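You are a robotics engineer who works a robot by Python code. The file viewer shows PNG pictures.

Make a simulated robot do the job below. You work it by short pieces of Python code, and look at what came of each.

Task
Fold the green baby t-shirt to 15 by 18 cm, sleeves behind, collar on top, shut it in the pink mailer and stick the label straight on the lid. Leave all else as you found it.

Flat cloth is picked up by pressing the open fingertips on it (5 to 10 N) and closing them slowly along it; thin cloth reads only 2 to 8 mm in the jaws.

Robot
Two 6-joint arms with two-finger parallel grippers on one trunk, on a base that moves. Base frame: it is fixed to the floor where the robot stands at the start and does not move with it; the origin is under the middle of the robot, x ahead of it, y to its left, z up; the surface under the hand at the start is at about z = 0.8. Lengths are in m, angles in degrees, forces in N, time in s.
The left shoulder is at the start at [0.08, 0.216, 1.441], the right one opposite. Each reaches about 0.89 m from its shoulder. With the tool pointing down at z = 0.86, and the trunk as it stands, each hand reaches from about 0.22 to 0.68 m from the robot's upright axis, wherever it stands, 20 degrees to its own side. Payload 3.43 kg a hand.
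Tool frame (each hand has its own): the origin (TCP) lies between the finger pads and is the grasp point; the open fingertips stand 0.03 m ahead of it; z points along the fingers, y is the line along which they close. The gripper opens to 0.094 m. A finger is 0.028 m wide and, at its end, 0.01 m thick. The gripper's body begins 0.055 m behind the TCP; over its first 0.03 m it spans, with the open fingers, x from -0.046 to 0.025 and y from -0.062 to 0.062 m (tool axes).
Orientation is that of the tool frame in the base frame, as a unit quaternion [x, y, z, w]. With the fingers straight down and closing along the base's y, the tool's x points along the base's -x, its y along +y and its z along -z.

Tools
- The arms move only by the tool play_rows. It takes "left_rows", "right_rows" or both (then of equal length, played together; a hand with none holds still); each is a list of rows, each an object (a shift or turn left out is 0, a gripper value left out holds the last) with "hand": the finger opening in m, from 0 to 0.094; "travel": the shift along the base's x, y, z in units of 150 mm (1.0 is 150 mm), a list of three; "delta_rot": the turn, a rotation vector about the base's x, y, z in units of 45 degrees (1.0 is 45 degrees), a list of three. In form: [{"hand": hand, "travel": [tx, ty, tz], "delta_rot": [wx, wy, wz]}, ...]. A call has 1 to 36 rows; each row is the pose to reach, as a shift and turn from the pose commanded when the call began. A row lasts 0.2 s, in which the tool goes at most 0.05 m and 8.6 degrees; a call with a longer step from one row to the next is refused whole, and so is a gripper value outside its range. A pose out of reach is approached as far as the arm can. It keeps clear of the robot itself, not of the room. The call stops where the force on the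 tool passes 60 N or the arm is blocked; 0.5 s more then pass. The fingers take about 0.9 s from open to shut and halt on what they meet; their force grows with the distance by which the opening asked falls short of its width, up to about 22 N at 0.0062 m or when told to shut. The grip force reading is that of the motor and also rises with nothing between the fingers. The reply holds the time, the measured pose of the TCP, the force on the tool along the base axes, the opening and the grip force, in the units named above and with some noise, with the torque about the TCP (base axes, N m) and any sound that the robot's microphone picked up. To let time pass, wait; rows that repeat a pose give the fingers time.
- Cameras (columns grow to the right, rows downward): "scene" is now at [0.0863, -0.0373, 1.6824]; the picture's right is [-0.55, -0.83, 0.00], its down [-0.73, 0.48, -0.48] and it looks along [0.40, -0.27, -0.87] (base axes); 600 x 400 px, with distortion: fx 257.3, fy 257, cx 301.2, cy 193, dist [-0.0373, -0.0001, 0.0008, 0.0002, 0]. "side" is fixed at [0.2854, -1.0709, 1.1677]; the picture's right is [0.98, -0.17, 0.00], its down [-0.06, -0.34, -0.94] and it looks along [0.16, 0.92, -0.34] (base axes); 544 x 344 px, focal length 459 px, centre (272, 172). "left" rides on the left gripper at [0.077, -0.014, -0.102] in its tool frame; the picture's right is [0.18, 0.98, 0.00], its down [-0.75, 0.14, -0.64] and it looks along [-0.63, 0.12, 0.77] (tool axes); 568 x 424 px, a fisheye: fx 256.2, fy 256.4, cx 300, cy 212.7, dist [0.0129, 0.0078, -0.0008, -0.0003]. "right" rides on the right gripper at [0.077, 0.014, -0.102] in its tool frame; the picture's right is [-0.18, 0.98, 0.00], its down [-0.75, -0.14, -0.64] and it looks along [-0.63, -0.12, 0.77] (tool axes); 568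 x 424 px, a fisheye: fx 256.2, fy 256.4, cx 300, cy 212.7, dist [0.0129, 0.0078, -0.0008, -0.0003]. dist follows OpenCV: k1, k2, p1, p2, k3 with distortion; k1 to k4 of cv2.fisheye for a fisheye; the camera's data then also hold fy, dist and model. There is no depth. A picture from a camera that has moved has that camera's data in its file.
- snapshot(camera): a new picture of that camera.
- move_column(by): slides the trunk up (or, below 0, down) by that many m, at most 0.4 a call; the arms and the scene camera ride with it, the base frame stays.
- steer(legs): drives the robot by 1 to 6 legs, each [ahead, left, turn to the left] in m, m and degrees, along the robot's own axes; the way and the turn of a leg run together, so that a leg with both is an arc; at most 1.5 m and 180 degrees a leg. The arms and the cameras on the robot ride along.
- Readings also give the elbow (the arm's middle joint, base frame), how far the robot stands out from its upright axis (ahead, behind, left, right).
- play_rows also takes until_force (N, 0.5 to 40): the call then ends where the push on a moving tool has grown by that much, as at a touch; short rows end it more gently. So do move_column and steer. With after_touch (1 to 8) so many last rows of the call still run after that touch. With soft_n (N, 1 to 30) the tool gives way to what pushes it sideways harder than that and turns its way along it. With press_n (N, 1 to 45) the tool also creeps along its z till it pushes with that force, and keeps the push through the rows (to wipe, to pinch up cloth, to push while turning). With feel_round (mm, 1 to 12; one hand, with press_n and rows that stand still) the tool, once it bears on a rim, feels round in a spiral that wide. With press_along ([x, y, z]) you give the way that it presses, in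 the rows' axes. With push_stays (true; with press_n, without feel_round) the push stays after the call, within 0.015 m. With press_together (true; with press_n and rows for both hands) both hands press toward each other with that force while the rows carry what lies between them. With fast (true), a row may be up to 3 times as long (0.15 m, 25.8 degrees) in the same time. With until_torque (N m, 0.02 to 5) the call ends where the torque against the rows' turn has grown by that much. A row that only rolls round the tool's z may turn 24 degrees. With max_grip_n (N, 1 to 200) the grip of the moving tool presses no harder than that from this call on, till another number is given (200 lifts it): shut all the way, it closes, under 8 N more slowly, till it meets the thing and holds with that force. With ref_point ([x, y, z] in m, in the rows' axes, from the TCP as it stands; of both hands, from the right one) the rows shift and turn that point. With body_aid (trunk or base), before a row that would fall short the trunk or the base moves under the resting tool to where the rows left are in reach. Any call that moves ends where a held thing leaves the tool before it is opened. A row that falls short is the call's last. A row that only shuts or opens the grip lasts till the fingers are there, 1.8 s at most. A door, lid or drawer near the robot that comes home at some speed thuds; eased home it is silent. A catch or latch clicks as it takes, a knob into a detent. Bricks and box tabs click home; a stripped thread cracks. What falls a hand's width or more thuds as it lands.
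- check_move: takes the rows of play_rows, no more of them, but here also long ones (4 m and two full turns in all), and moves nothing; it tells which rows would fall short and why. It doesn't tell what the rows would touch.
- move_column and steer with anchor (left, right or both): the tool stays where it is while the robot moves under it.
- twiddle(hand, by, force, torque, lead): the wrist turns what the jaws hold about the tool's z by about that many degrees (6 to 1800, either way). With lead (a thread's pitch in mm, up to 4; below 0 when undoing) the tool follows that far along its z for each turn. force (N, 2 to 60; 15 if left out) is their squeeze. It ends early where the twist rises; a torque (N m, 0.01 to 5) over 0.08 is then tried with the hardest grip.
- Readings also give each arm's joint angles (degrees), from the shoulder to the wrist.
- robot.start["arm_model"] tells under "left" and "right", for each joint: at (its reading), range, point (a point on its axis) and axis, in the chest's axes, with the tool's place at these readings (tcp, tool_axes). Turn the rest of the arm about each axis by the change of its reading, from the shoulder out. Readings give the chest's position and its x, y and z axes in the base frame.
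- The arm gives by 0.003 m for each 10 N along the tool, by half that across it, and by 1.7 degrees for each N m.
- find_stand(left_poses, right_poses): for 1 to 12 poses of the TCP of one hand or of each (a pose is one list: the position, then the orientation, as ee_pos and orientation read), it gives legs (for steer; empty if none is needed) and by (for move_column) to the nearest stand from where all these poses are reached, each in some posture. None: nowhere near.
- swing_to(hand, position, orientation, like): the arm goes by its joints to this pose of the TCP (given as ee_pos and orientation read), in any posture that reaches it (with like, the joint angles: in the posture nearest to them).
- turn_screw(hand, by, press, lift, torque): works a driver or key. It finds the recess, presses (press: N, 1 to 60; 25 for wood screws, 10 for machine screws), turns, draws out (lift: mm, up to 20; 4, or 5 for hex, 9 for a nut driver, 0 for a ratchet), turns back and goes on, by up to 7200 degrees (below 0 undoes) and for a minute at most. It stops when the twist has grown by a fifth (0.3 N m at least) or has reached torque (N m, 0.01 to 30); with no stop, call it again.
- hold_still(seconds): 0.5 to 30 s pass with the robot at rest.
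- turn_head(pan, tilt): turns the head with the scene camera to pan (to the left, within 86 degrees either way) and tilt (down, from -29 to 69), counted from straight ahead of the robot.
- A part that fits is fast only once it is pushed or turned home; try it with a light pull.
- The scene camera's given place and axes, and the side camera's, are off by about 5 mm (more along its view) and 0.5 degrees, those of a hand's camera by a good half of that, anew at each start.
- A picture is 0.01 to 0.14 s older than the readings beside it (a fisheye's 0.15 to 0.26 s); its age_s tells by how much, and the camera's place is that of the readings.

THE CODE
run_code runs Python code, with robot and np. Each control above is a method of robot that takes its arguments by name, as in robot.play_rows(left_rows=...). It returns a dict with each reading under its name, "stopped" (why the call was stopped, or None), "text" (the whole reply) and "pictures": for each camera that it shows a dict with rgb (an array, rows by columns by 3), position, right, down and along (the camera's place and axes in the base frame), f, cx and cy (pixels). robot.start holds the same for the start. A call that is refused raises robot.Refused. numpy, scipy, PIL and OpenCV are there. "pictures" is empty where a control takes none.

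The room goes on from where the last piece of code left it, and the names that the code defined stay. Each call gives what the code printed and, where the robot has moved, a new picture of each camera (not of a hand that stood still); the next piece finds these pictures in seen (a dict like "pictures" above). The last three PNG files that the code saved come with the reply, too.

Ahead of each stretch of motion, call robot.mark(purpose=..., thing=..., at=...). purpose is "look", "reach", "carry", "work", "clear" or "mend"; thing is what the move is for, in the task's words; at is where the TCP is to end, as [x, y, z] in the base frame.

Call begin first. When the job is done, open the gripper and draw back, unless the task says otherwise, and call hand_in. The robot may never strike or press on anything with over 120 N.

Request:
begin()

```text
The code runs in /workdir/runs/start0.
clock: 0.0
left_ee_pos: [0.5136, 0.0415, 0.9456]
left_orientation: [0.0, 1.0, 0.0, 0.0]
left_contact_force: [0.0, 0.0, 0.0]
left_ft_torque: [0.0, 0.0, 0.0]
left_finger_gap: 0.0941
left_gripper_force: 0.0
left_joint angles: [-21.9, 18.5, 0.0, 85.7, 0.0, -104.1, 21.9]
left_elbow: [0.219, 0.16, 1.109]
right_ee_pos: [0.2473, -0.5777, 0.9122]
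right_orientation: [0.0, 1.0, 0.0, 0.0]
right_contact_force: [0.0, 0.0, 0.0]
right_ft_torque: [0.0, 0.0, 0.0]
right_finger_gap: 0.0941
right_gripper_force: 0.0
right_joint angles: [65.2, 6.9, 0.0, 95.4, 0.0, -102.3, -65.2]
right_elbow: [0.114, -0.289, 1.086]
trunk travel left (down, up): [-0.773, 0.067]
robot x, y, heading: [0.0012, 0.0038, -0.0]
stands out: [0.56, 0.33, 0.31, 0.64]
chest position: [0.0003, -0.0002, 1.441]
chest axes: [[1.0, 0.0, -0.0002], [0.0, 1.0, 0.0001], [0.0002, -0.0001, 1.0]]
head pan, tilt: [-33.5, 61.0]
at 0 s; pictures: scene, right, left, side
```

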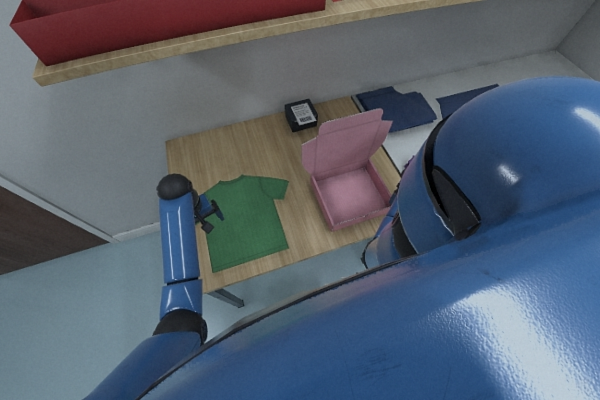

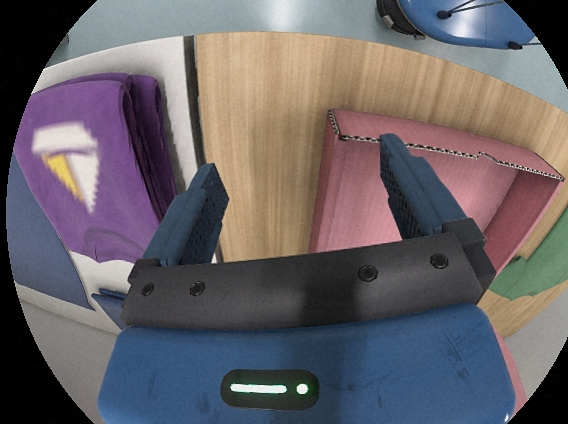

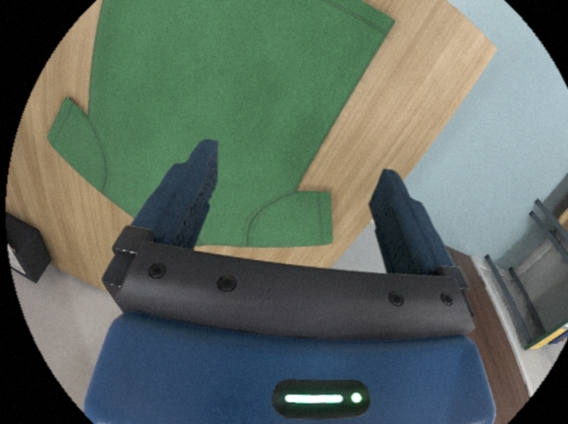

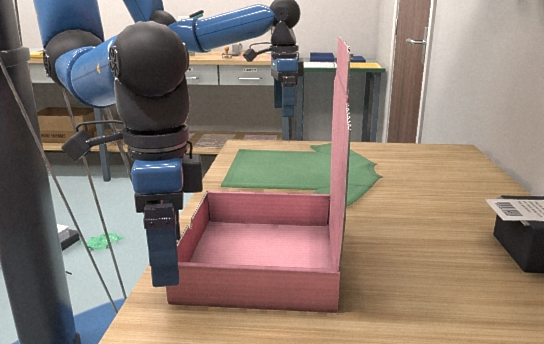

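```python
import numpy as np, cv2, os, json
from PIL import Image
print(robot.start.keys())
P0=robot.start['pictures']
for k,v in P0.items():
    print(k,{a:(b if a!='rgb' else b.shape) for a,b in v.items()})
print(robot.start['arm_model'])
def up(pic,box=None,s=3,name='z.png'):
    im=pic['rgb'] if isinstance(pic,dict) else pic
    if box: im=im[box[1]:box[3],box[0]:box[2]]
    im=cv2.resize(np.ascontiguousarray(im),None,fx=s,fy=s,interpolation=cv2.INTER_CUBIC)
    Image.fromarray(im).save(name)
up(P0['scene'],(150,70,450,300),4,'a.png')
up(P0['side'],None,2.5,'b.png')
up(P0['right'],None,2.2,'c.png')
print([m for m in dir(robot) if not m.startswith('_')])
```

```text
dict_keys(['stopped', 'text', 'clock', 'left_ee_pos', 'left_orientation', 'left_contact_force', 'left_ft_torque', 'left_finger_gap', 'left_gripper_force', 'left_joint angles', 'left_elbow', 'right_ee_pos', 'right_orientation', 'right_contact_force', 'right_ft_torque', 'right_finger_gap', 'right_gripper_force', 'right_joint angles', 'right_elbow', 'trunk travel left (down, up)', 'robot x, y, heading', 'stands out', 'chest position', 'chest axes', 'head pan, tilt', 'pictures', 'arm_model'])
scene {'position': array([ 0.0863, -0.0373,  1.6824]), 'right': array([-0.5518, -0.834 ,  0.    ]), 'down': array([-0.7295,  0.4827, -0.4847]), 'along': array([ 0.4042, -0.2675, -0.8747]), 'f': 257.3, 'cx': 301.2, 'cy': 193.0, 'fy': 257.0, 'dist': array([-0.0373, -0.0001,  0.0008,  0.0002,  0.    ]), 'model': 'radial', 'age_s': 0.114, 'rgb': (400, 600, 3)}
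right {'position': array([ 0.1701, -0.5627,  1.013 ]), 'right': array([1.832e-01, 9.831e-01, 1.000e-04]), 'down': array([ 0.7535, -0.1405,  0.6423]), 'along': array([ 0.6315, -0.1176, -0.7665]), 'f': 256.2, 'cx': 300.0, 'cy': 212.7, 'fy': 256.4, 'dist': array([ 0.0129,  0.0078, -0.0008, -0.0003]), 'model': 'fisheye', 'age_s': 0.174, 'rgb': (424, 568, 3)}
left {'position': array([0.4357, 0.0274, 1.0477]), 'right': array([-0.1844,  0.9829, -0.001 ]), 'down': array([0.7531, 0.1419, 0.6424]), 'along': array([ 0.6315,  0.1177, -0.7664]), 'f': 256.2, 'cx': 300.0, 'cy': 212.7, 'fy': 256.4, 'dist': array([ 0.0129,  0.0078, -0.0008, -0.0003]), 'model': 'fisheye', 'age_s': 0.188, 'rgb': (424, 568, 3)}
side {'position': array([ 0.2854, -1.0709,  1.1677]), 'right': array([ 0.9848, -0.1736,  0.    ]), 'down': array([-0.0597, -0.3386, -0.939 ]), 'along': array([ 0.163 ,  0.9248, -0.3438]), 'f': 458.9, 'cx': 272.0, 'cy': 172.0, 'age_s': 0.089, 'rgb': (344, 544, 3)}
{'left': {'at': [-21.87, 18.48, 0.0, 85.67, 0.02, -104.13, 21.85], 'range': [[-107.0, 107.0], [-66.0, 124.0], [0.0, 0.0], [2.0, 147.0], [-164.0, 164.0], [-115.0, 115.0], [-172.0, 172.0]], 'point': [[0.0797, 0.2158, 0.1021], [0.0798, 0.2158, 0.0002], [0.1118, 0.2029, -0.1029], [0.219, 0.1599, -0.3318], [0.3189, 0.1198, -0.3428], [0.5132, 0.0418, -0.29], [0.5132, 0.0417, -0.36]], 'axis': [[-0.0002, 0.0001, 1.0], [-0.3725, -0.928, 0.0], [0.0, 0.0, 0.0], [-0.3725, -0.928, 0.0], [-0.8998, 0.3612, -0.2447], [-0.3726, -0.928, 0.0003], [-0.0004, 0.0005, 1.0]], 'slides': [False, False, False, False, False, False, False], 'tcp': [0.5132, 0.0417, -0.495], 'tool_axes': [[-1.0, 0.0004, -0.0004], [0.0004, 1.0, -0.0005], [0.0004, -0.0005, -1.0]]}, 'right': {'at': [65.21, 6.95, 0.0, 95.37, -0.01, -102.33, -65.22], 'range': [[-107.0, 107.0],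 [-66.0, 124.0], [0.0, 0.0], [2.0, 147.0], [-164.0, 164.0], [-115.0, 115.0], [-172.0, 172.0]], 'point': [[0.0797, -0.2155, 0.1021], [0.0798, -0.2155, 0.0002], [0.0853, -0.2274, -0.1077], [0.1136, -0.2887, -0.355], [0.1586, -0.386, -0.3695], [0.247, -0.5775, -0.3234], [0.247, -0.5775, -0.3934]], 'axis': [[0.0002, -0.0001, -1.0], [-0.9078, -0.4194, -0.0001], [0.0, 0.0, 0.0], [-0.9078, -0.4194, -0.0001], [0.4097, -0.8869, 0.2136], [-0.9078, -0.4193, 0.0], [0.0, 0.0, -1.0]], 'slides': [False, False, False, False, False, False, False], 'tcp': [0.247, -0.5775, -0.5284], 'tool_axes': [[-1.0, -0.0003, 0.0], [-0.0003, 1.0, 0.0], [0.0, 0.0, -1.0]]}}
['Refused', 'start']
at 0 s; pictures: a.png, b.png, c.png
```

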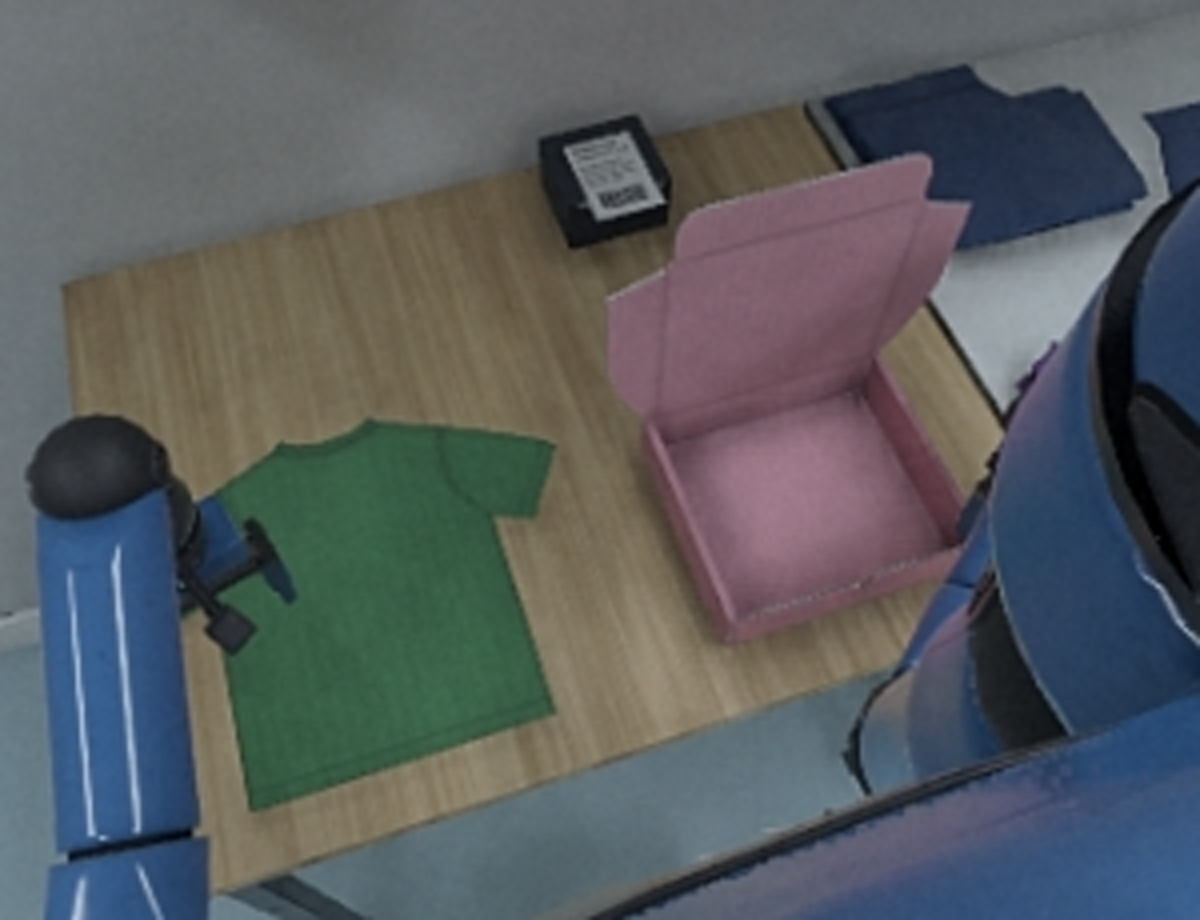

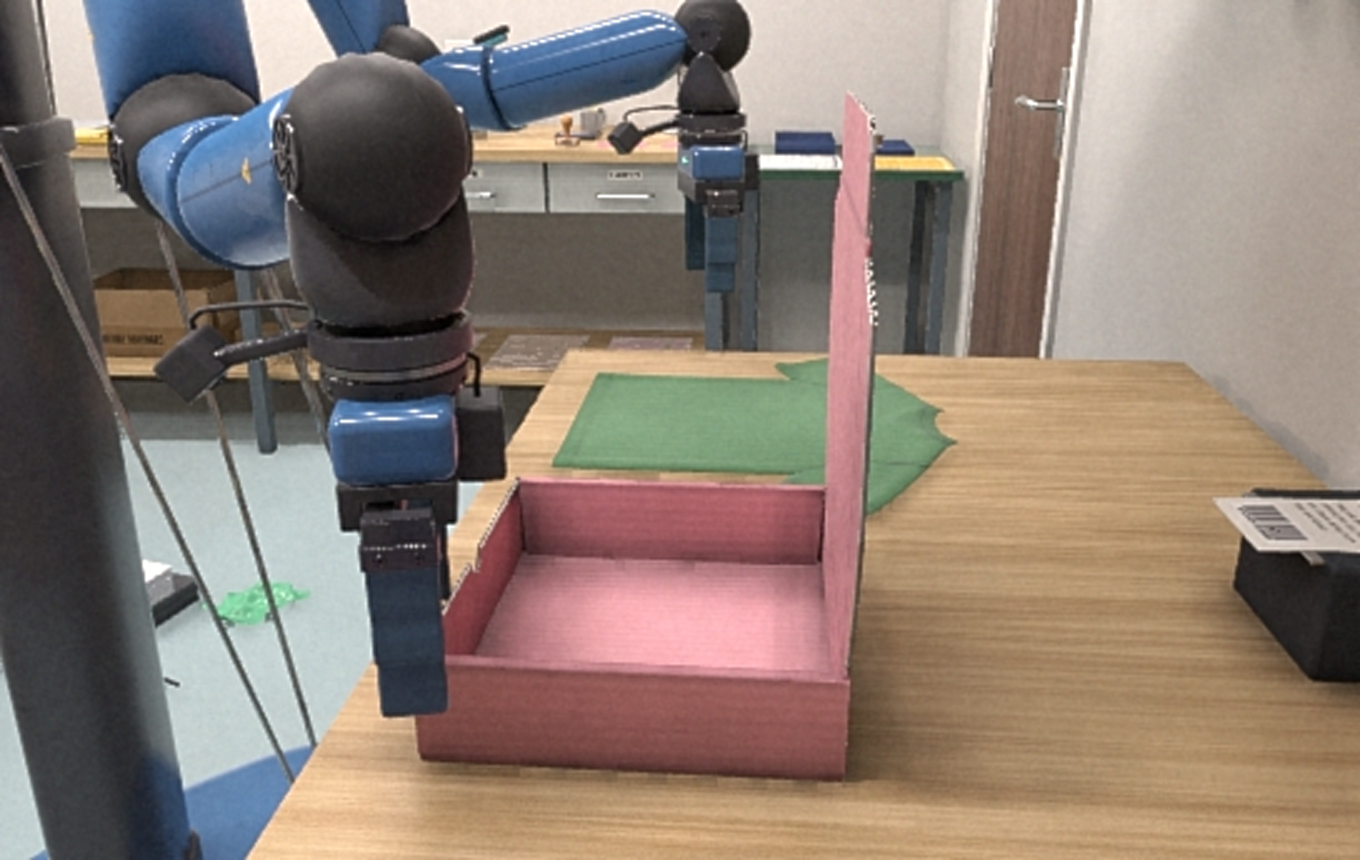

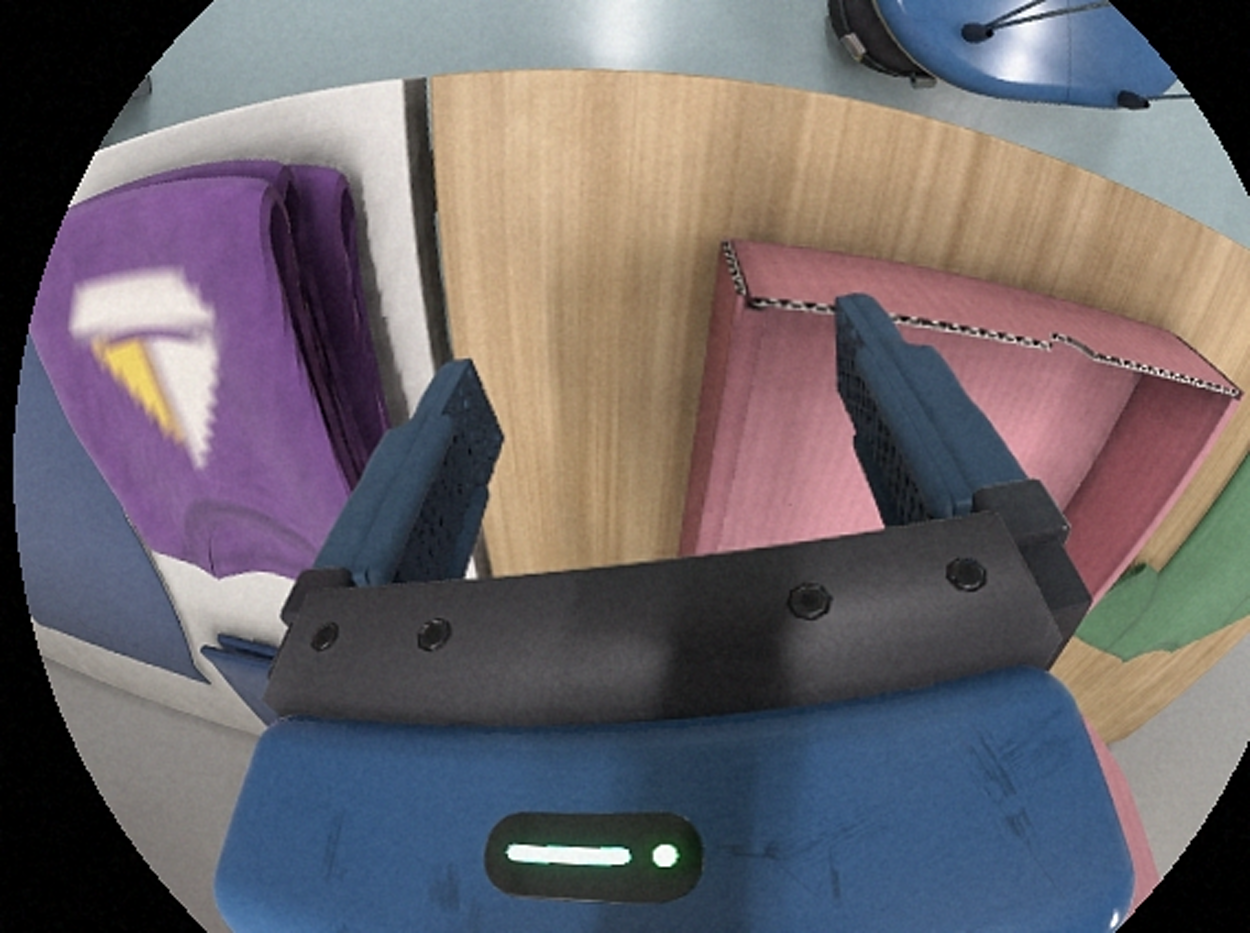

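```python
from scipy.spatial.transform import Rotation as Rot
def camR(p): return np.array([p['right'],p['down'],p['along']],float)
def proj(p,X):
    X=np.asarray(X,float); sh=X.shape[:-1]; X=X.reshape(-1,3)
    c=(X-np.array(p['position']))@camR(p).T
    fx=p['f']; fy=p.get('fy',fx); m=p.get('model')
    if m=='fisheye':
        r=np.hypot(c[:,0],c[:,1]); th=np.arctan2(r,c[:,2]); k=p['dist']
        td=th*(1+k[0]*th**2+k[1]*th**4+k[2]*th**6+k[3]*th**8)
        s=td/np.maximum(r,1e-9); x=c[:,0]*s; y=c[:,1]*s
    else:
        z=np.where(c[:,2]>1e-3,c[:,2],np.nan)
        x=c[:,0]/z; y=c[:,1]/z
        if m=='radial':
            k1,k2,p1,p2,k3=p['dist']; r2=x*x+y*y; g=1+k1*r2+k2*r2**2+k3*r2**3
            x,y=x*g+2*p1*x*y+p2*(r2+2*x*x), y*g+p1*(r2+2*y*y)+2*p2*x*y
    return np.stack([fx*x+p['cx'],fy*y+p['cy']],-1).reshape(sh+(2,))
def ray(p,uv):
    uv=np.asarray(uv,float).reshape(-1,1,2)
    K=np.array([[p['f'],0,p['cx']],[0,p.get('fy',p['f']),p['cy']],[0,0,1]])
    m=p.get('model')
    if m=='fisheye':
        x=(uv[:,0,0]-p['cx'])/p['f']; y=(uv[:,0,1]-p['cy'])/p['fy']; td=np.hypot(x,y); th=td.copy(); k=p['dist']
        for _ in range(20): th=td/(1+k[0]*th**2+k[1]*th**4+k[2]*th**6+k[3]*th**8)
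        s=np.sin(th)/np.maximum(td,1e-9); d=np.stack([x*s,y*s,np.cos(th)],-1)
    else:
        n=cv2.undistortPoints(uv,K,np.array(p['dist']) if m=='radial' else None).reshape(-1,2)
        d=np.c_[n,np.ones(len(n))]
    d=d@camR(p); return d/np.linalg.norm(d,axis=1,keepdims=True)
def onz(p,uv,z):
    d=ray(p,uv); o=np.array(p['position']); t=(z-o[2])/d[:,2]
    return (o+d*t[:,None]).squeeze()
def onplane(p,uv,pt,n):
    d=ray(p,uv); o=np.array(p['position']); n=np.array(n,float); t=((np.array(pt)-o)@n)/(d@n)
    return (o+d*t[:,None]).squeeze()
def tri(obs):
    A=np.zeros((3,3)); b=np.zeros(3)
    for p,uv in obs:
        d=ray(p,uv)[0]; M=np.eye(3)-np.outer(d,d); A+=M; b+=M@np.array(p['position'])
    X=np.linalg.solve(A,b)
    return X,[np.round(proj(p,X)-np.array(uv),1) for p,uv in obs]
def ortho(p,z,xr,yr,res=0.001,grid=0.05,name=None):
    xs=np.arange(xr[1],xr[0],-res); ys=np.arange(yr[1],yr[0],-res)
    X,Y=np.meshgrid(xs,ys,indexing='ij')
    uv=np.nan_to_num(proj(p,np.stack([X,Y,np.full_like(X,z)],-1)),nan=-10).astype(np.float32)
    im=cv2.remap(np.ascontiguousarray(p['rgb']),uv[...,0],uv[...,1],cv2.INTER_CUBIC)
    if grid:
        ov=im.copy()
        for x in np.arange(np.ceil(xr[0]/grid)*grid,xr[1],grid):
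            r=int(round((xr[1]-x)/res)); cv2.line(ov,(0,r),(im.shape[1],r),(255,255,255),1)
        for y in np.arange(np.ceil(yr[0]/grid)*grid,yr[1],grid):
            c=int(round((yr[1]-y)/res)); cv2.line(ov,(c,0),(c,im.shape[0]),(255,255,255),1)
        im=cv2.addWeighted(im,0.75,ov,0.25,0)
        for x in np.arange(np.ceil(xr[0]/grid)*grid,xr[1],grid):
            cv2.putText(im,'%.2f'%x,(2,int(round((xr[1]-x)/res))-2),0,0.4,(255,255,0),1)
        for y in np.arange(np.ceil(yr[0]/grid)*grid,yr[1],grid):
            cv2.putText(im,'%.2f'%y,(int(round((yr[1]-y)/res))+2,12),0,0.4,(255,255,0),1)
    if name: Image.fromarray(im).save(name)
    return im
def avgsnap(cam,n=4):
    ps=[robot.snapshot(camera=cam)['pictures'][cam] for _ in range(n)]
    p=dict(ps[-1]); p['rgb']=np.mean([q['rgb'].astype(float) for q in ps],0).round().astype(np.uint8); return p
S0=avgsnap('scene'); D0=avgsnap('side'); L0=avgsnap('left'); R0=avgsnap('right')
ortho(S0,0.8,(0.1,0.9),(-0.8,0.25),0.001,name='a.png')
ortho(L0,0.8,(0.1,0.8),(-0.4,0.25),0.0007,name='b.png')
ortho(D0,0.8,(0.1,0.9),(-0.8,0.25),0.001,name='c.png')
```

```text
at 0 s; pictures: a.png, b.png, c.png
```

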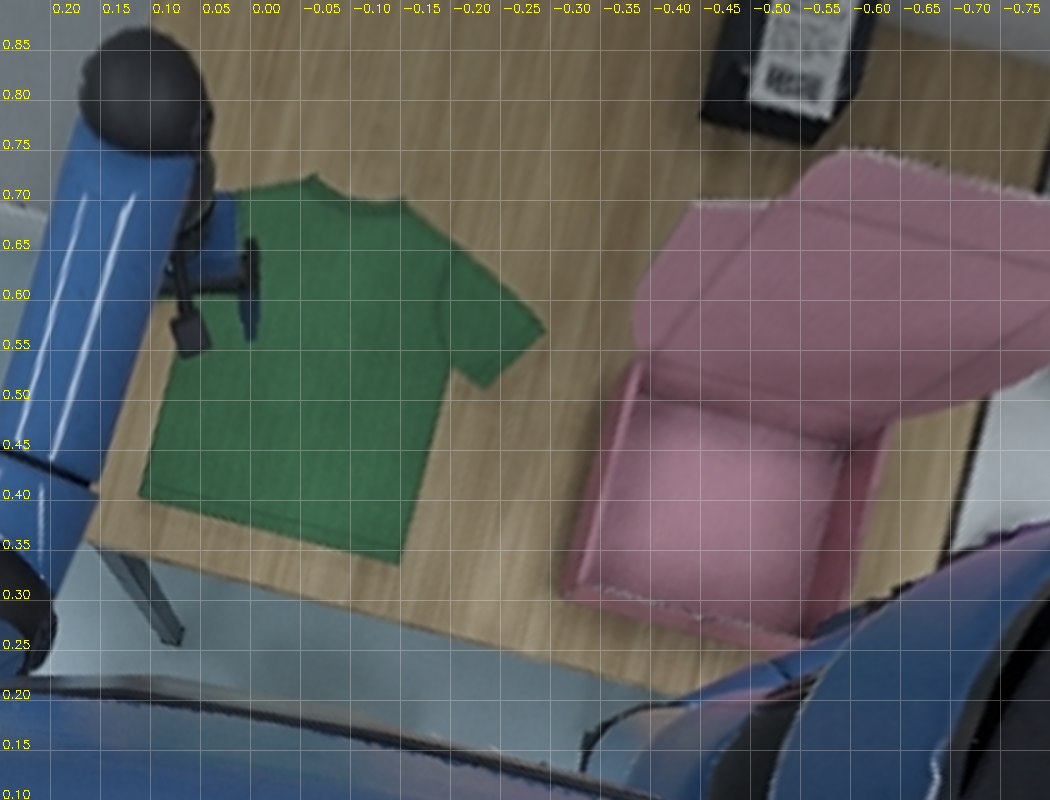

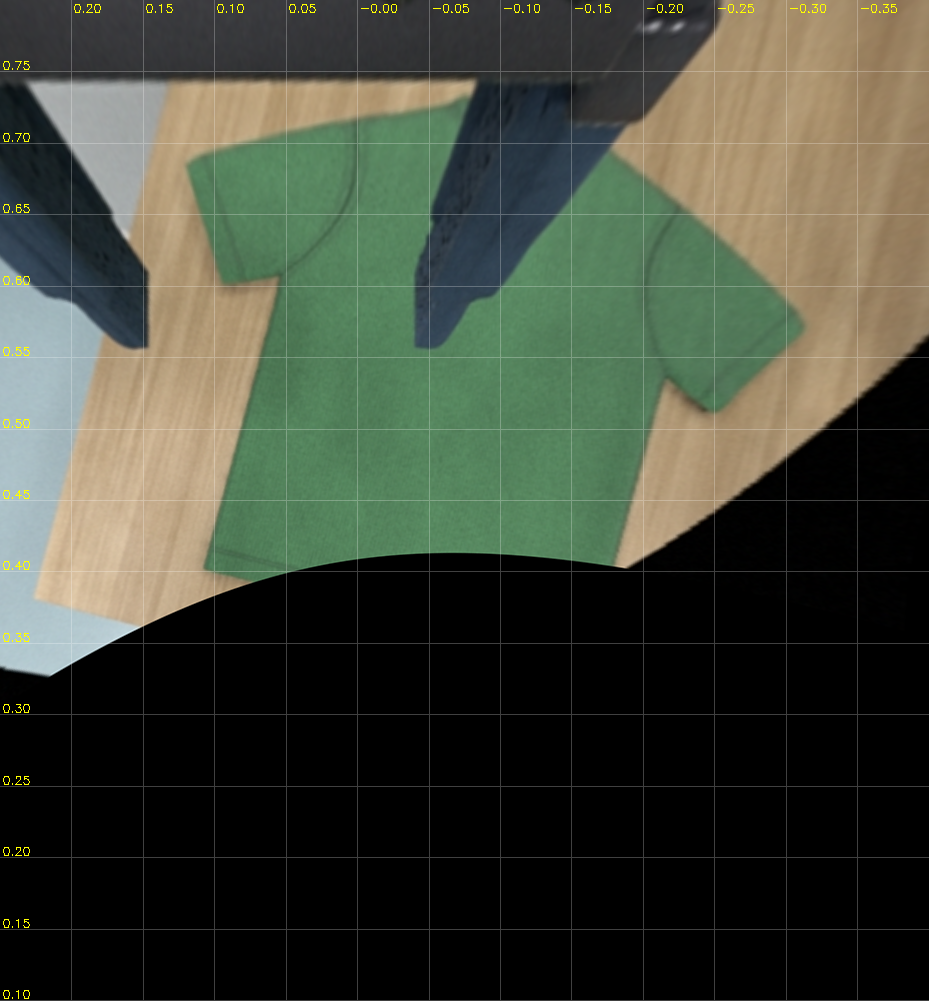

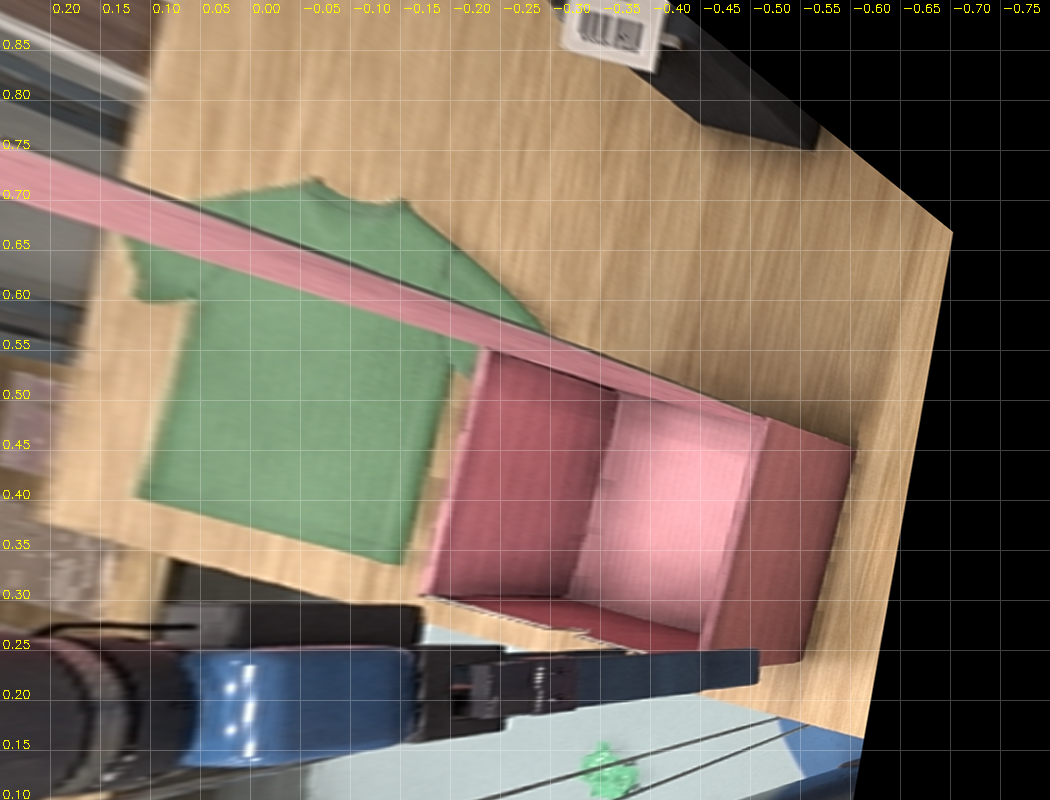

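```python
S0=avgsnap('scene',12); D0=avgsnap('side',12)
def upg(pic,box,s,name,step=10,pts=None,gamma=1.0):
    im=pic['rgb'][box[1]:box[3],box[0]:box[2]]
    if gamma!=1: im=(255*(im/255.)**gamma).astype(np.uint8)
    im=cv2.resize(np.ascontiguousarray(im),None,fx=s,fy=s,interpolation=cv2.INTER_CUBIC)
    if step:
        for u in range(-(-box[0]//step)*step,box[2],step):
            c=int((u-box[0]+0.5)*s); cv2.line(im,(c,0),(c,8),(255,255,0),1); cv2.putText(im,str(u),(c+1,20),0,0.35,(255,255,0),1)
        for v in range(-(-box[1]//step)*step,box[3],step):
            r=int((v-box[1]+0.5)*s); cv2.line(im,(0,r),(8,r),(255,255,0),1); cv2.putText(im,str(v),(10,r+4),0,0.35,(255,255,0),1)
    if pts is not None:
        for line in pts:
            q=proj(pic,np.array(line,float).reshape(-1,3)); q=(q-np.array(box[:2])+0.5)*s
            q=q[np.isfinite(q).all(1)]
            if len(q)==1: cv2.circle(im,tuple(np.round(q[0]).astype(int)),3,(0,255,255),1)
            elif len(q)>1: cv2.polylines(im,[np.round(q).astype(np.int32)],False,(0,255,255),1)
    if name: Image.fromarray(im).save(name)
    return im
upg(S0,(275,90,405,240),8,'a.png',gamma=0.75)
upg(D0,(440,170,544,290),9,'b.png',gamma=0.75)
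upg(D0,(150,25,400,325),4,'c.png')
```

```text
at 0 s; pictures: a.png, b.png, c.png
```

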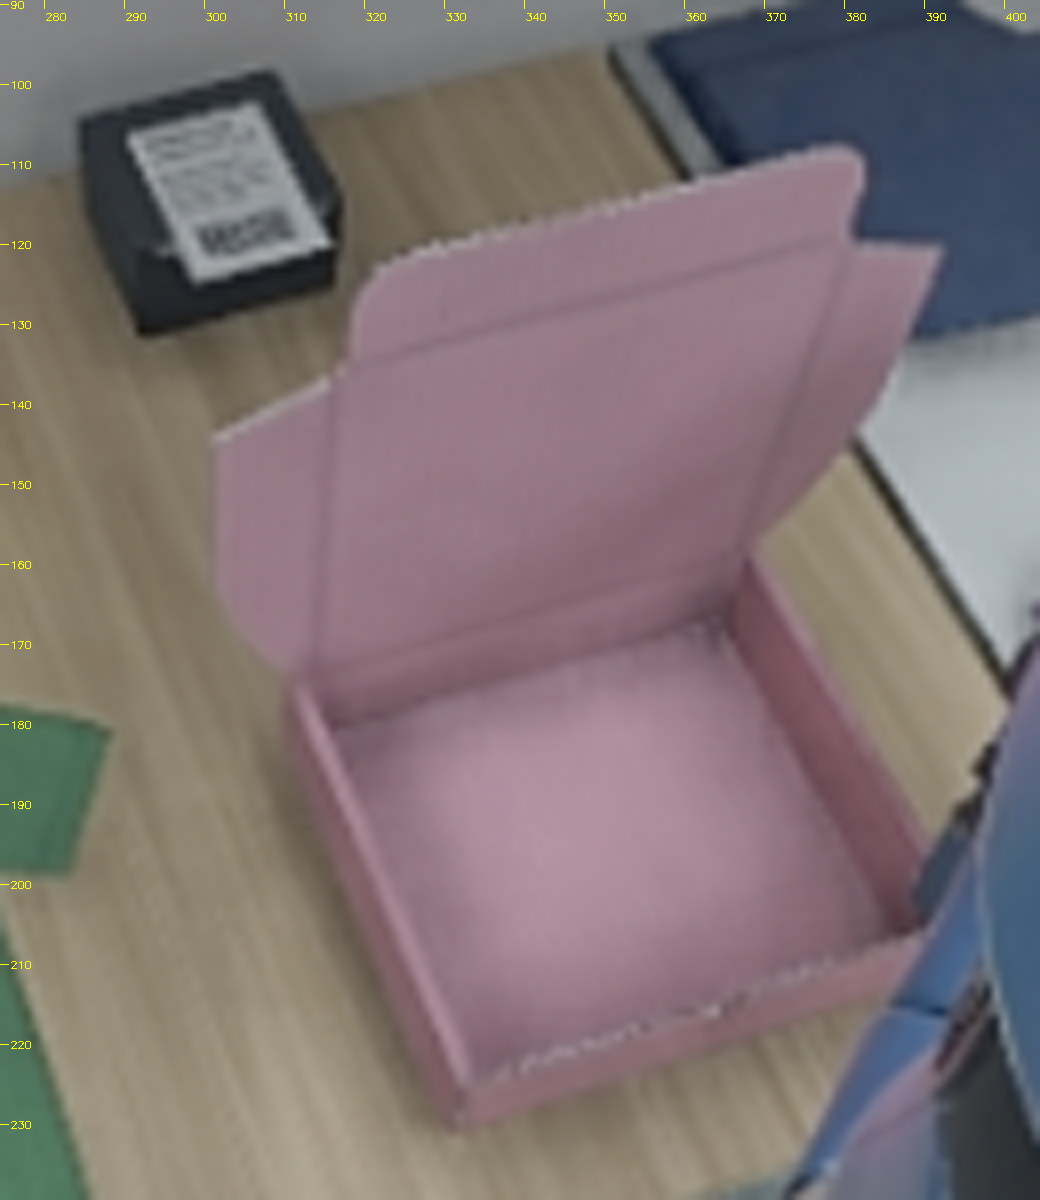

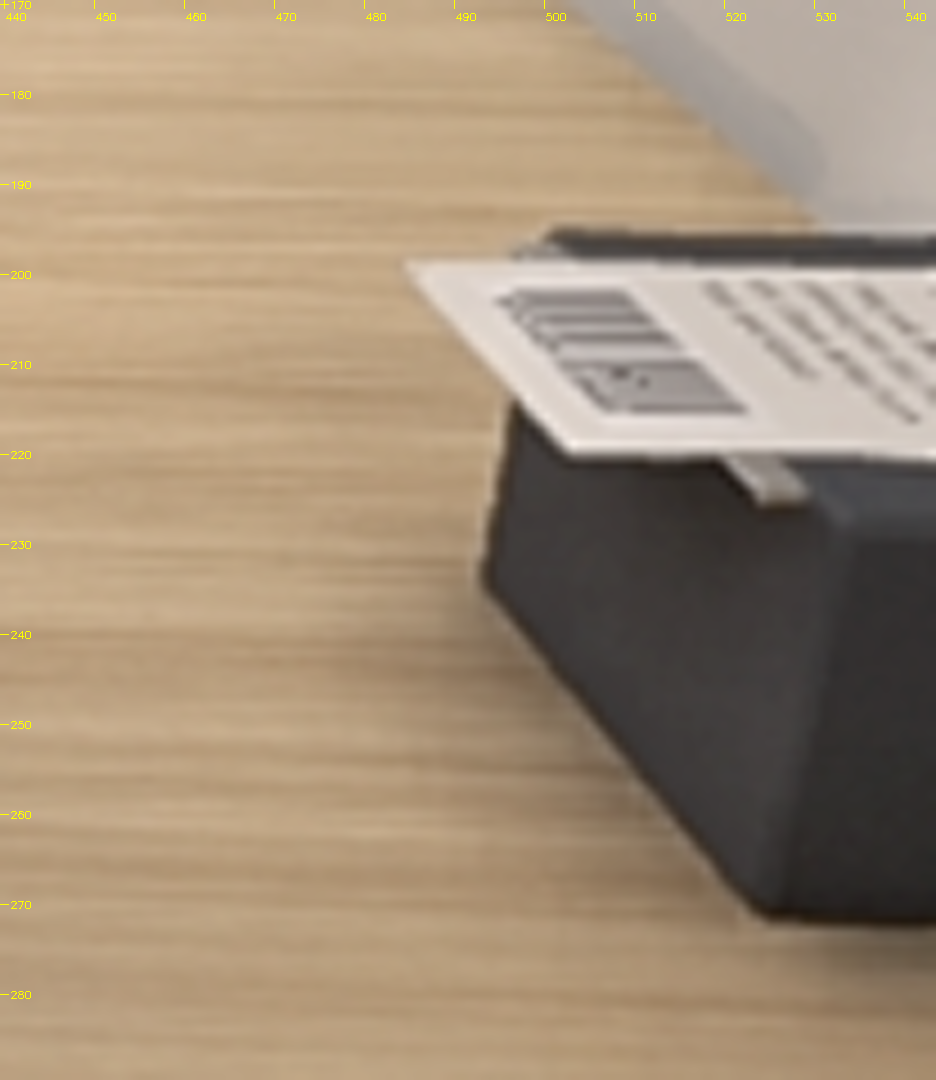

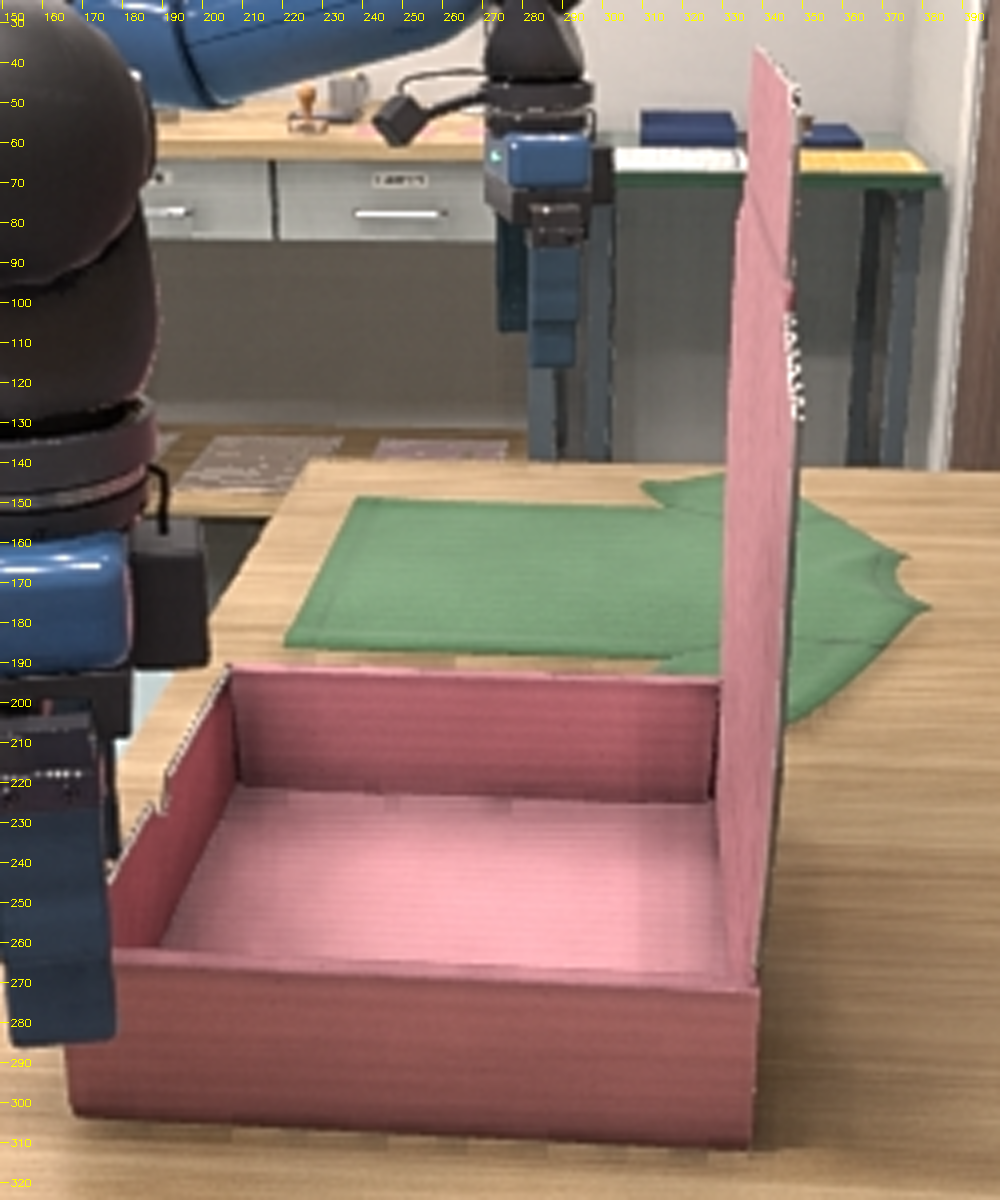

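```python
np.set_printoptions(precision=4,suppress=True)
def T(name,obs):
    X,e=tri(obs); print(name,X,e); return X
T('box FL top',[(S0,(332.5,224.5)),(D0,(206.8,190.6)),(R0,(563.5,179))])
T('box BL top',[(S0,(311.3,174.5)),(D0,(329.5,193.8))])
T('box BR top',[(S0,(368.5,158.5)),(D0,(339,272))])
T('box FR bot',[(R0,(330,109)),(D0,(167.5,303.5))])
T('floor BL',[(S0,(316,180)),(D0,(327.5,225))])
T('notch L',[(S0,(358.5,215.3)),(D0,(191,217.5)),(R0,(497,162))])
T('label FL',[(S0,(298.7,124.8)),(D0,(484.2,198.4))])
T('label FR',[(S0,(316.2,120.2)),(D0,(502.7,220.3))])
T('disp FL bot',[(S0,(291.7,131.5)),(D0,(492.7,234.5))])
T('disp FR bot',[(S0,(316.3,125.3)),(D0,(524.5,272.3))])
T('lid crease L',[(S0,(317.5,135.8)),(D0,(335.5,73.5))])
T('lid crease R',[(S0,(380.5,119)),(D0,(346.5,97))])
T('wing R tip',[(S0,(392.3,120.2)),(D0,(348.5,130))])
T('wing L tip',[(S0,(301,144.5)),(D0,(333.5,82))])
upg(S0,(180,160,300,285),8,'a.png',gamma=0.75)
upg(L0,(30,0,510,270),2.6,'b.png',step=20)
ortho(R0,0.05,(-0.5,0.6),(-0.9,0.5),0.0015,grid=0.1,name='c.png')
```

```text
box FL top [ 0.3028 -0.3098  0.8587] [array([0.2, 0.5]), array([ 0.3, -0.9]), array([-1.3,  0.4])]
box BL top [ 0.5117 -0.3655  0.8592] [array([0.1, 0.2]), array([ 0.5, -0.3])]
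box BR top [ 0.4523 -0.6009  0.8553] [array([-0. , -0.1]), array([-0.3,  0.1])]
box FR bot [ 0.2382 -0.5494  0.7991] [array([0.1, 0.1]), array([-0.1,  0. ])]
floor BL [ 0.5048 -0.3858  0.81  ] [array([0.2, 0.3]), array([ 0.7, -0.4])]
notch L [ 0.2781 -0.4103  0.8536] [array([1.1, 1. ]), array([3.1, 0.3]), array([2.1, 0.9])]
label FL [ 0.742  -0.4585  0.8725] [array([0., 0.]), array([ 0.1, -0.1])]
label FR [ 0.7218 -0.5351  0.8725] [array([0.1, 0.2]), array([ 0.6, -0.4])]
disp FL bot [ 0.7814 -0.4465  0.7989] [array([0.2, 0.6]), array([ 1.4, -1. ])]
disp FR bot [ 0.7527 -0.5622  0.7987] [array([0.1, 0.3]), array([ 0.9, -0.6])]
lid crease L [ 0.5094 -0.379   1.0682] [array([0.3, 0.8]), array([ 1.4, -1.1])]
lid crease R [ 0.4544 -0.5903  1.0723] [array([0.1, 0.4]), array([ 0.9, -0.7])]
wing R tip [ 0.4416 -0.6407  1.0491] [array([0.2, 0.6]), array([ 1.7, -1.2])]
wing L tip [ 0.5235 -0.3269  1.0466] [array([0.3, 0.8]), array([ 1.4, -1. ])]
at 0 s; pictures: a.png, b.png, c.png
```

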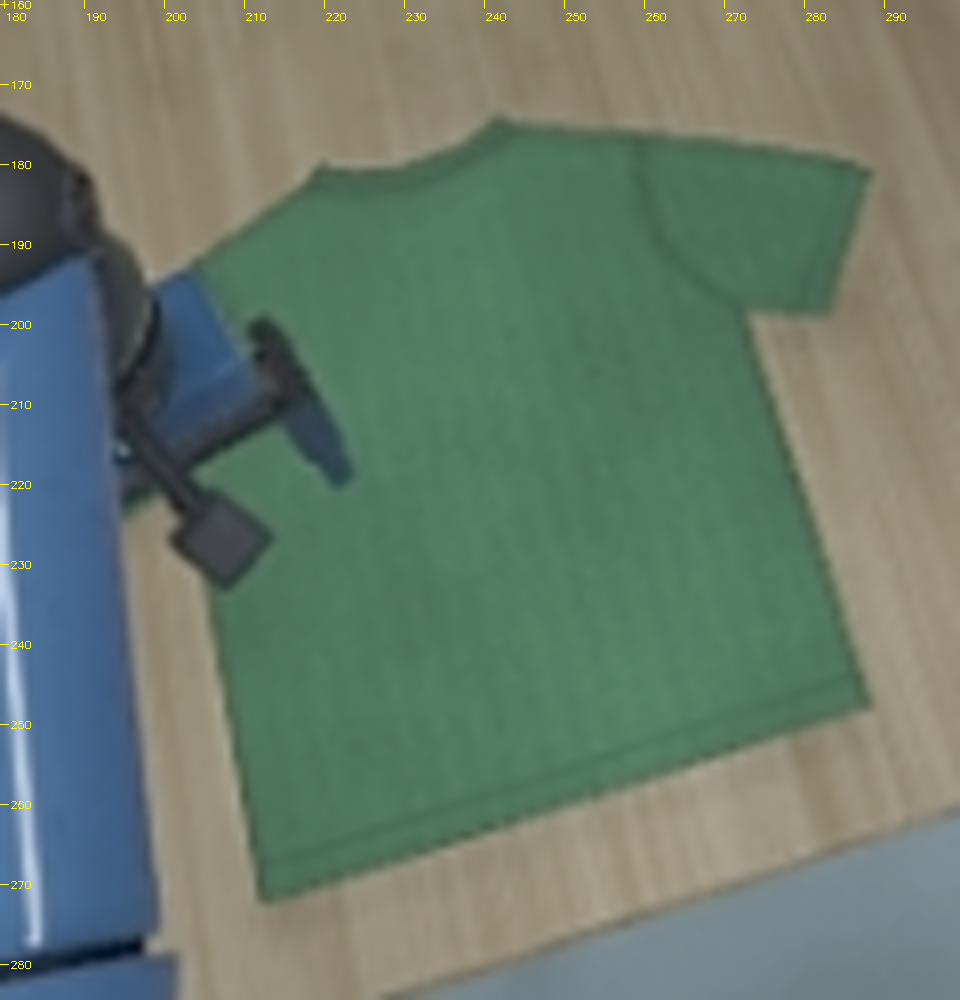

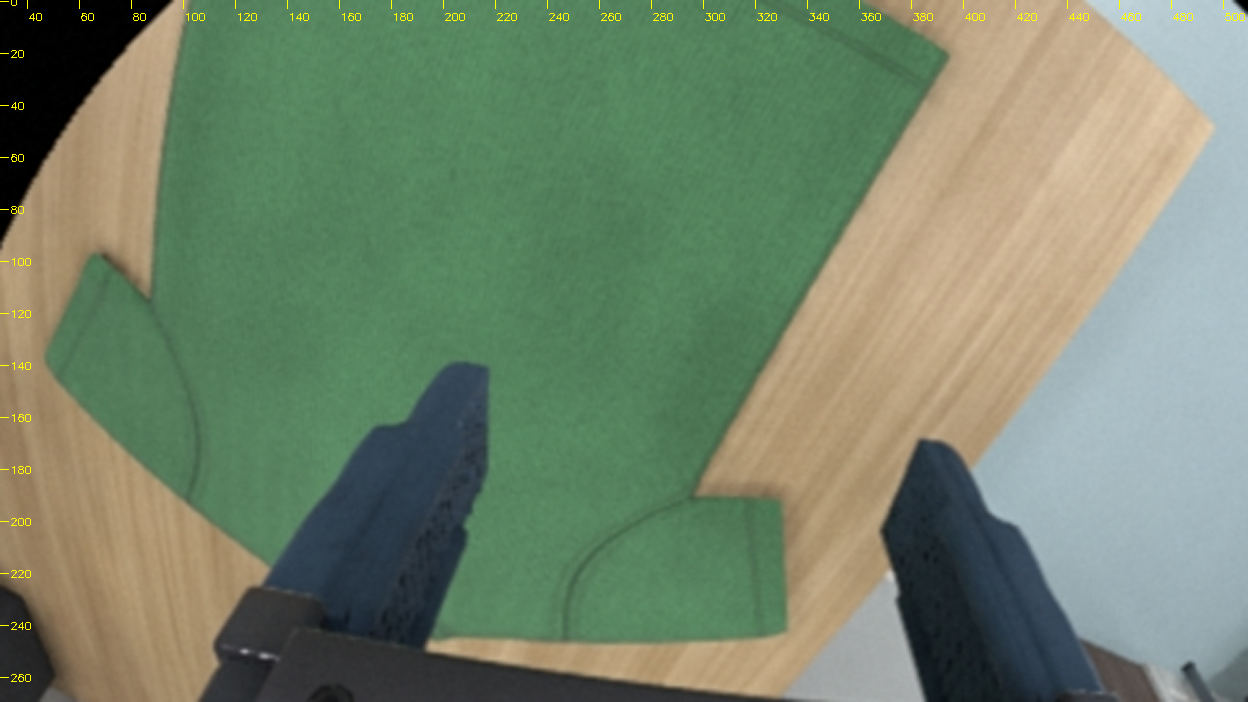

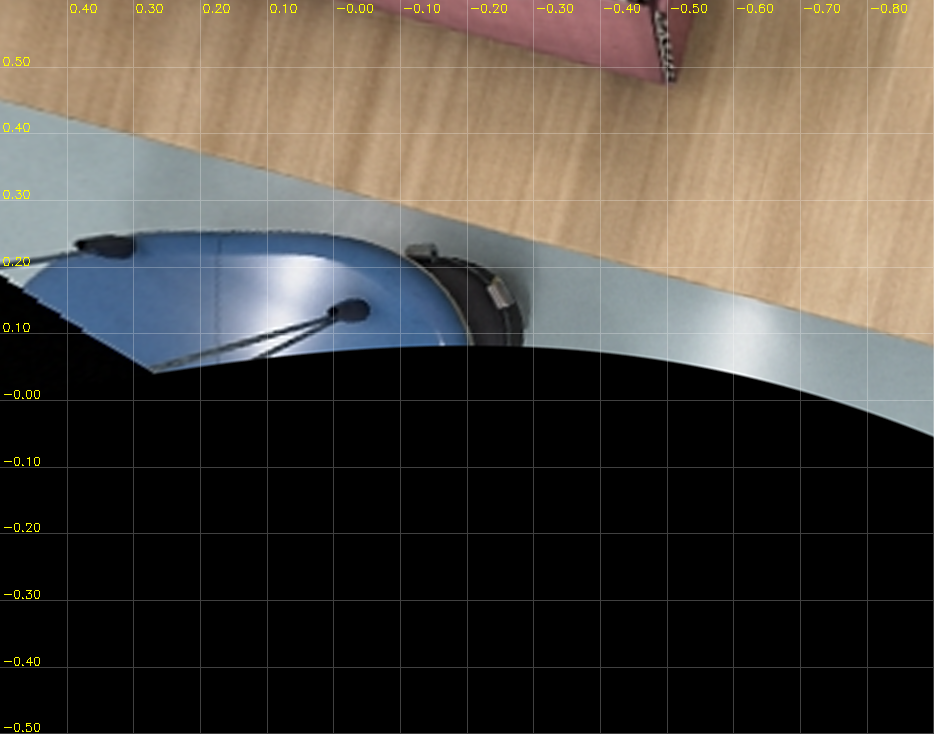

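```python
hl=T('hem L',[(S0,(212,272.3)),(D0,(238.5,148.6)),(L0,(395,21))])
hr=T('hem R',[(S0,(288.5,247.8)),(D0,(220.5,185.8))])
T('armpit R',[(S0,(273,198.5)),(L0,(88,115))])
T('slv R top',[(S0,(288.5,181)),(L0,(46.5,137))])
T('slv R bot',[(S0,(283.5,199)),(L0,(66,95.5))])
T('slv L bot',[(D0,(309,145)),(L0,(330,191))])
T('hps L',[(S0,(219.5,179.7)),(D0,(377,163))])
T('hps R',[(S0,(241.5,174)),(D0,(382.5,176))])
T('table corner',[(D0,(226.5,139.3)),(L0,(497,48))])
for n,uv in dict(hemL=(395,21),armL=(296,191),slvLb=(330,191),slvLt=(332,242.5),armR=(88,115),slvRb=(66,95.5),slvRt=(46.5,137)).items(): print('L0',n,onz(L0,uv,0.804))
for n,uv in dict(hemL=(212,272.3),hemR=(288.5,247.8),armR=(273,198.5),slvRb=(283.5,199),slvRt=(288.5,181),hpsL=(219.5,179.7),hpsR=(241.5,174),neck=(231,179.5)).items(): print('S0',n,onz(S0,uv,0.804))
print('leg foot',onz(S0,(242,305),0.0), 'table far L',onz(S0,(165.5,141.5),0.8),'far R',onz(S0,(350.5,95.5),0.8))
print('shelf', onz(S0,(40,87),1.3),onz(S0,(40,87),1.4))
upg(S0,(0,0,600,400),2,'a.png',step=50,gamma=0.7)
```

```text
hem L [0.4028 0.1099 0.8018] [array([0.8, 0. ]), array([ 0.3, -0.1]), array([2.3, 1. ])]
hem R [ 0.3352 -0.1484  0.8002] [array([-0. , -0.1]), array([-0.1,  0. ])]
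armpit R [ 0.5289 -0.2003  0.8136] [array([-0.1, -0.4]), array([ 0.3, -1.3])]
slv R top [ 0.5599 -0.2904  0.8162] [array([-0. , -0.1]), array([ 0. , -0.2])]
slv R bot [ 0.5042 -0.2325  0.8141] [array([-0.1, -0.3]), array([ 0.3, -1. ])]
slv L bot [0.5937 0.092  0.8078] [array([ 0.4, -0.3]), array([ 0.2, -1. ])]
hps L [ 0.7259 -0.0648  0.8012] [array([0.1, 0.3]), array([ 0.4, -0.3])]
hps R [ 0.7028 -0.1522  0.8004] [array([0. , 0.1]), array([ 0.1, -0.1])]
table corner [0.3795 0.2311 0.7945] [array([0.1, 0. ]), array([ 0.2, -0.2])]
L0 hemL [0.4029 0.1068 0.804 ]
L0 armL [0.6051 0.0542 0.804 ]
L0 slvLb [0.5976 0.0931 0.804 ]
L0 slvLt [0.6813 0.1185 0.804 ]
L0 armR [ 0.5344 -0.2106  0.804 ]
L0 slvRb [ 0.5084 -0.2446  0.804 ]
L0 slvRt [ 0.5668 -0.3073  0.804 ]
S0 hemL [0.4035 0.1117 0.804 ]
S0 hemR [ 0.3339 -0.1479  0.804 ]
S0 armR [ 0.532  -0.2018  0.804 ]
S0 slvRb [ 0.5078 -0.2344  0.804 ]
S0 slvRt [ 0.5662 -0.2939  0.804 ]
S0 hpsL [ 0.7255 -0.0649  0.804 ]
S0 hpsR [ 0.7007 -0.1518  0.804 ]
S0 neck [ 0.7005 -0.1042  0.804 ]
leg foot [0.4138 0.1764 0.    ] table far L [1.0495 0.0536 0.8   ] far R [ 0.8244 -0.822   0.8   ]
shelf [0.8428 0.2017 1.3   ] [0.645  0.1392 1.4   ]
at 0 s; pictures: a.png
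```

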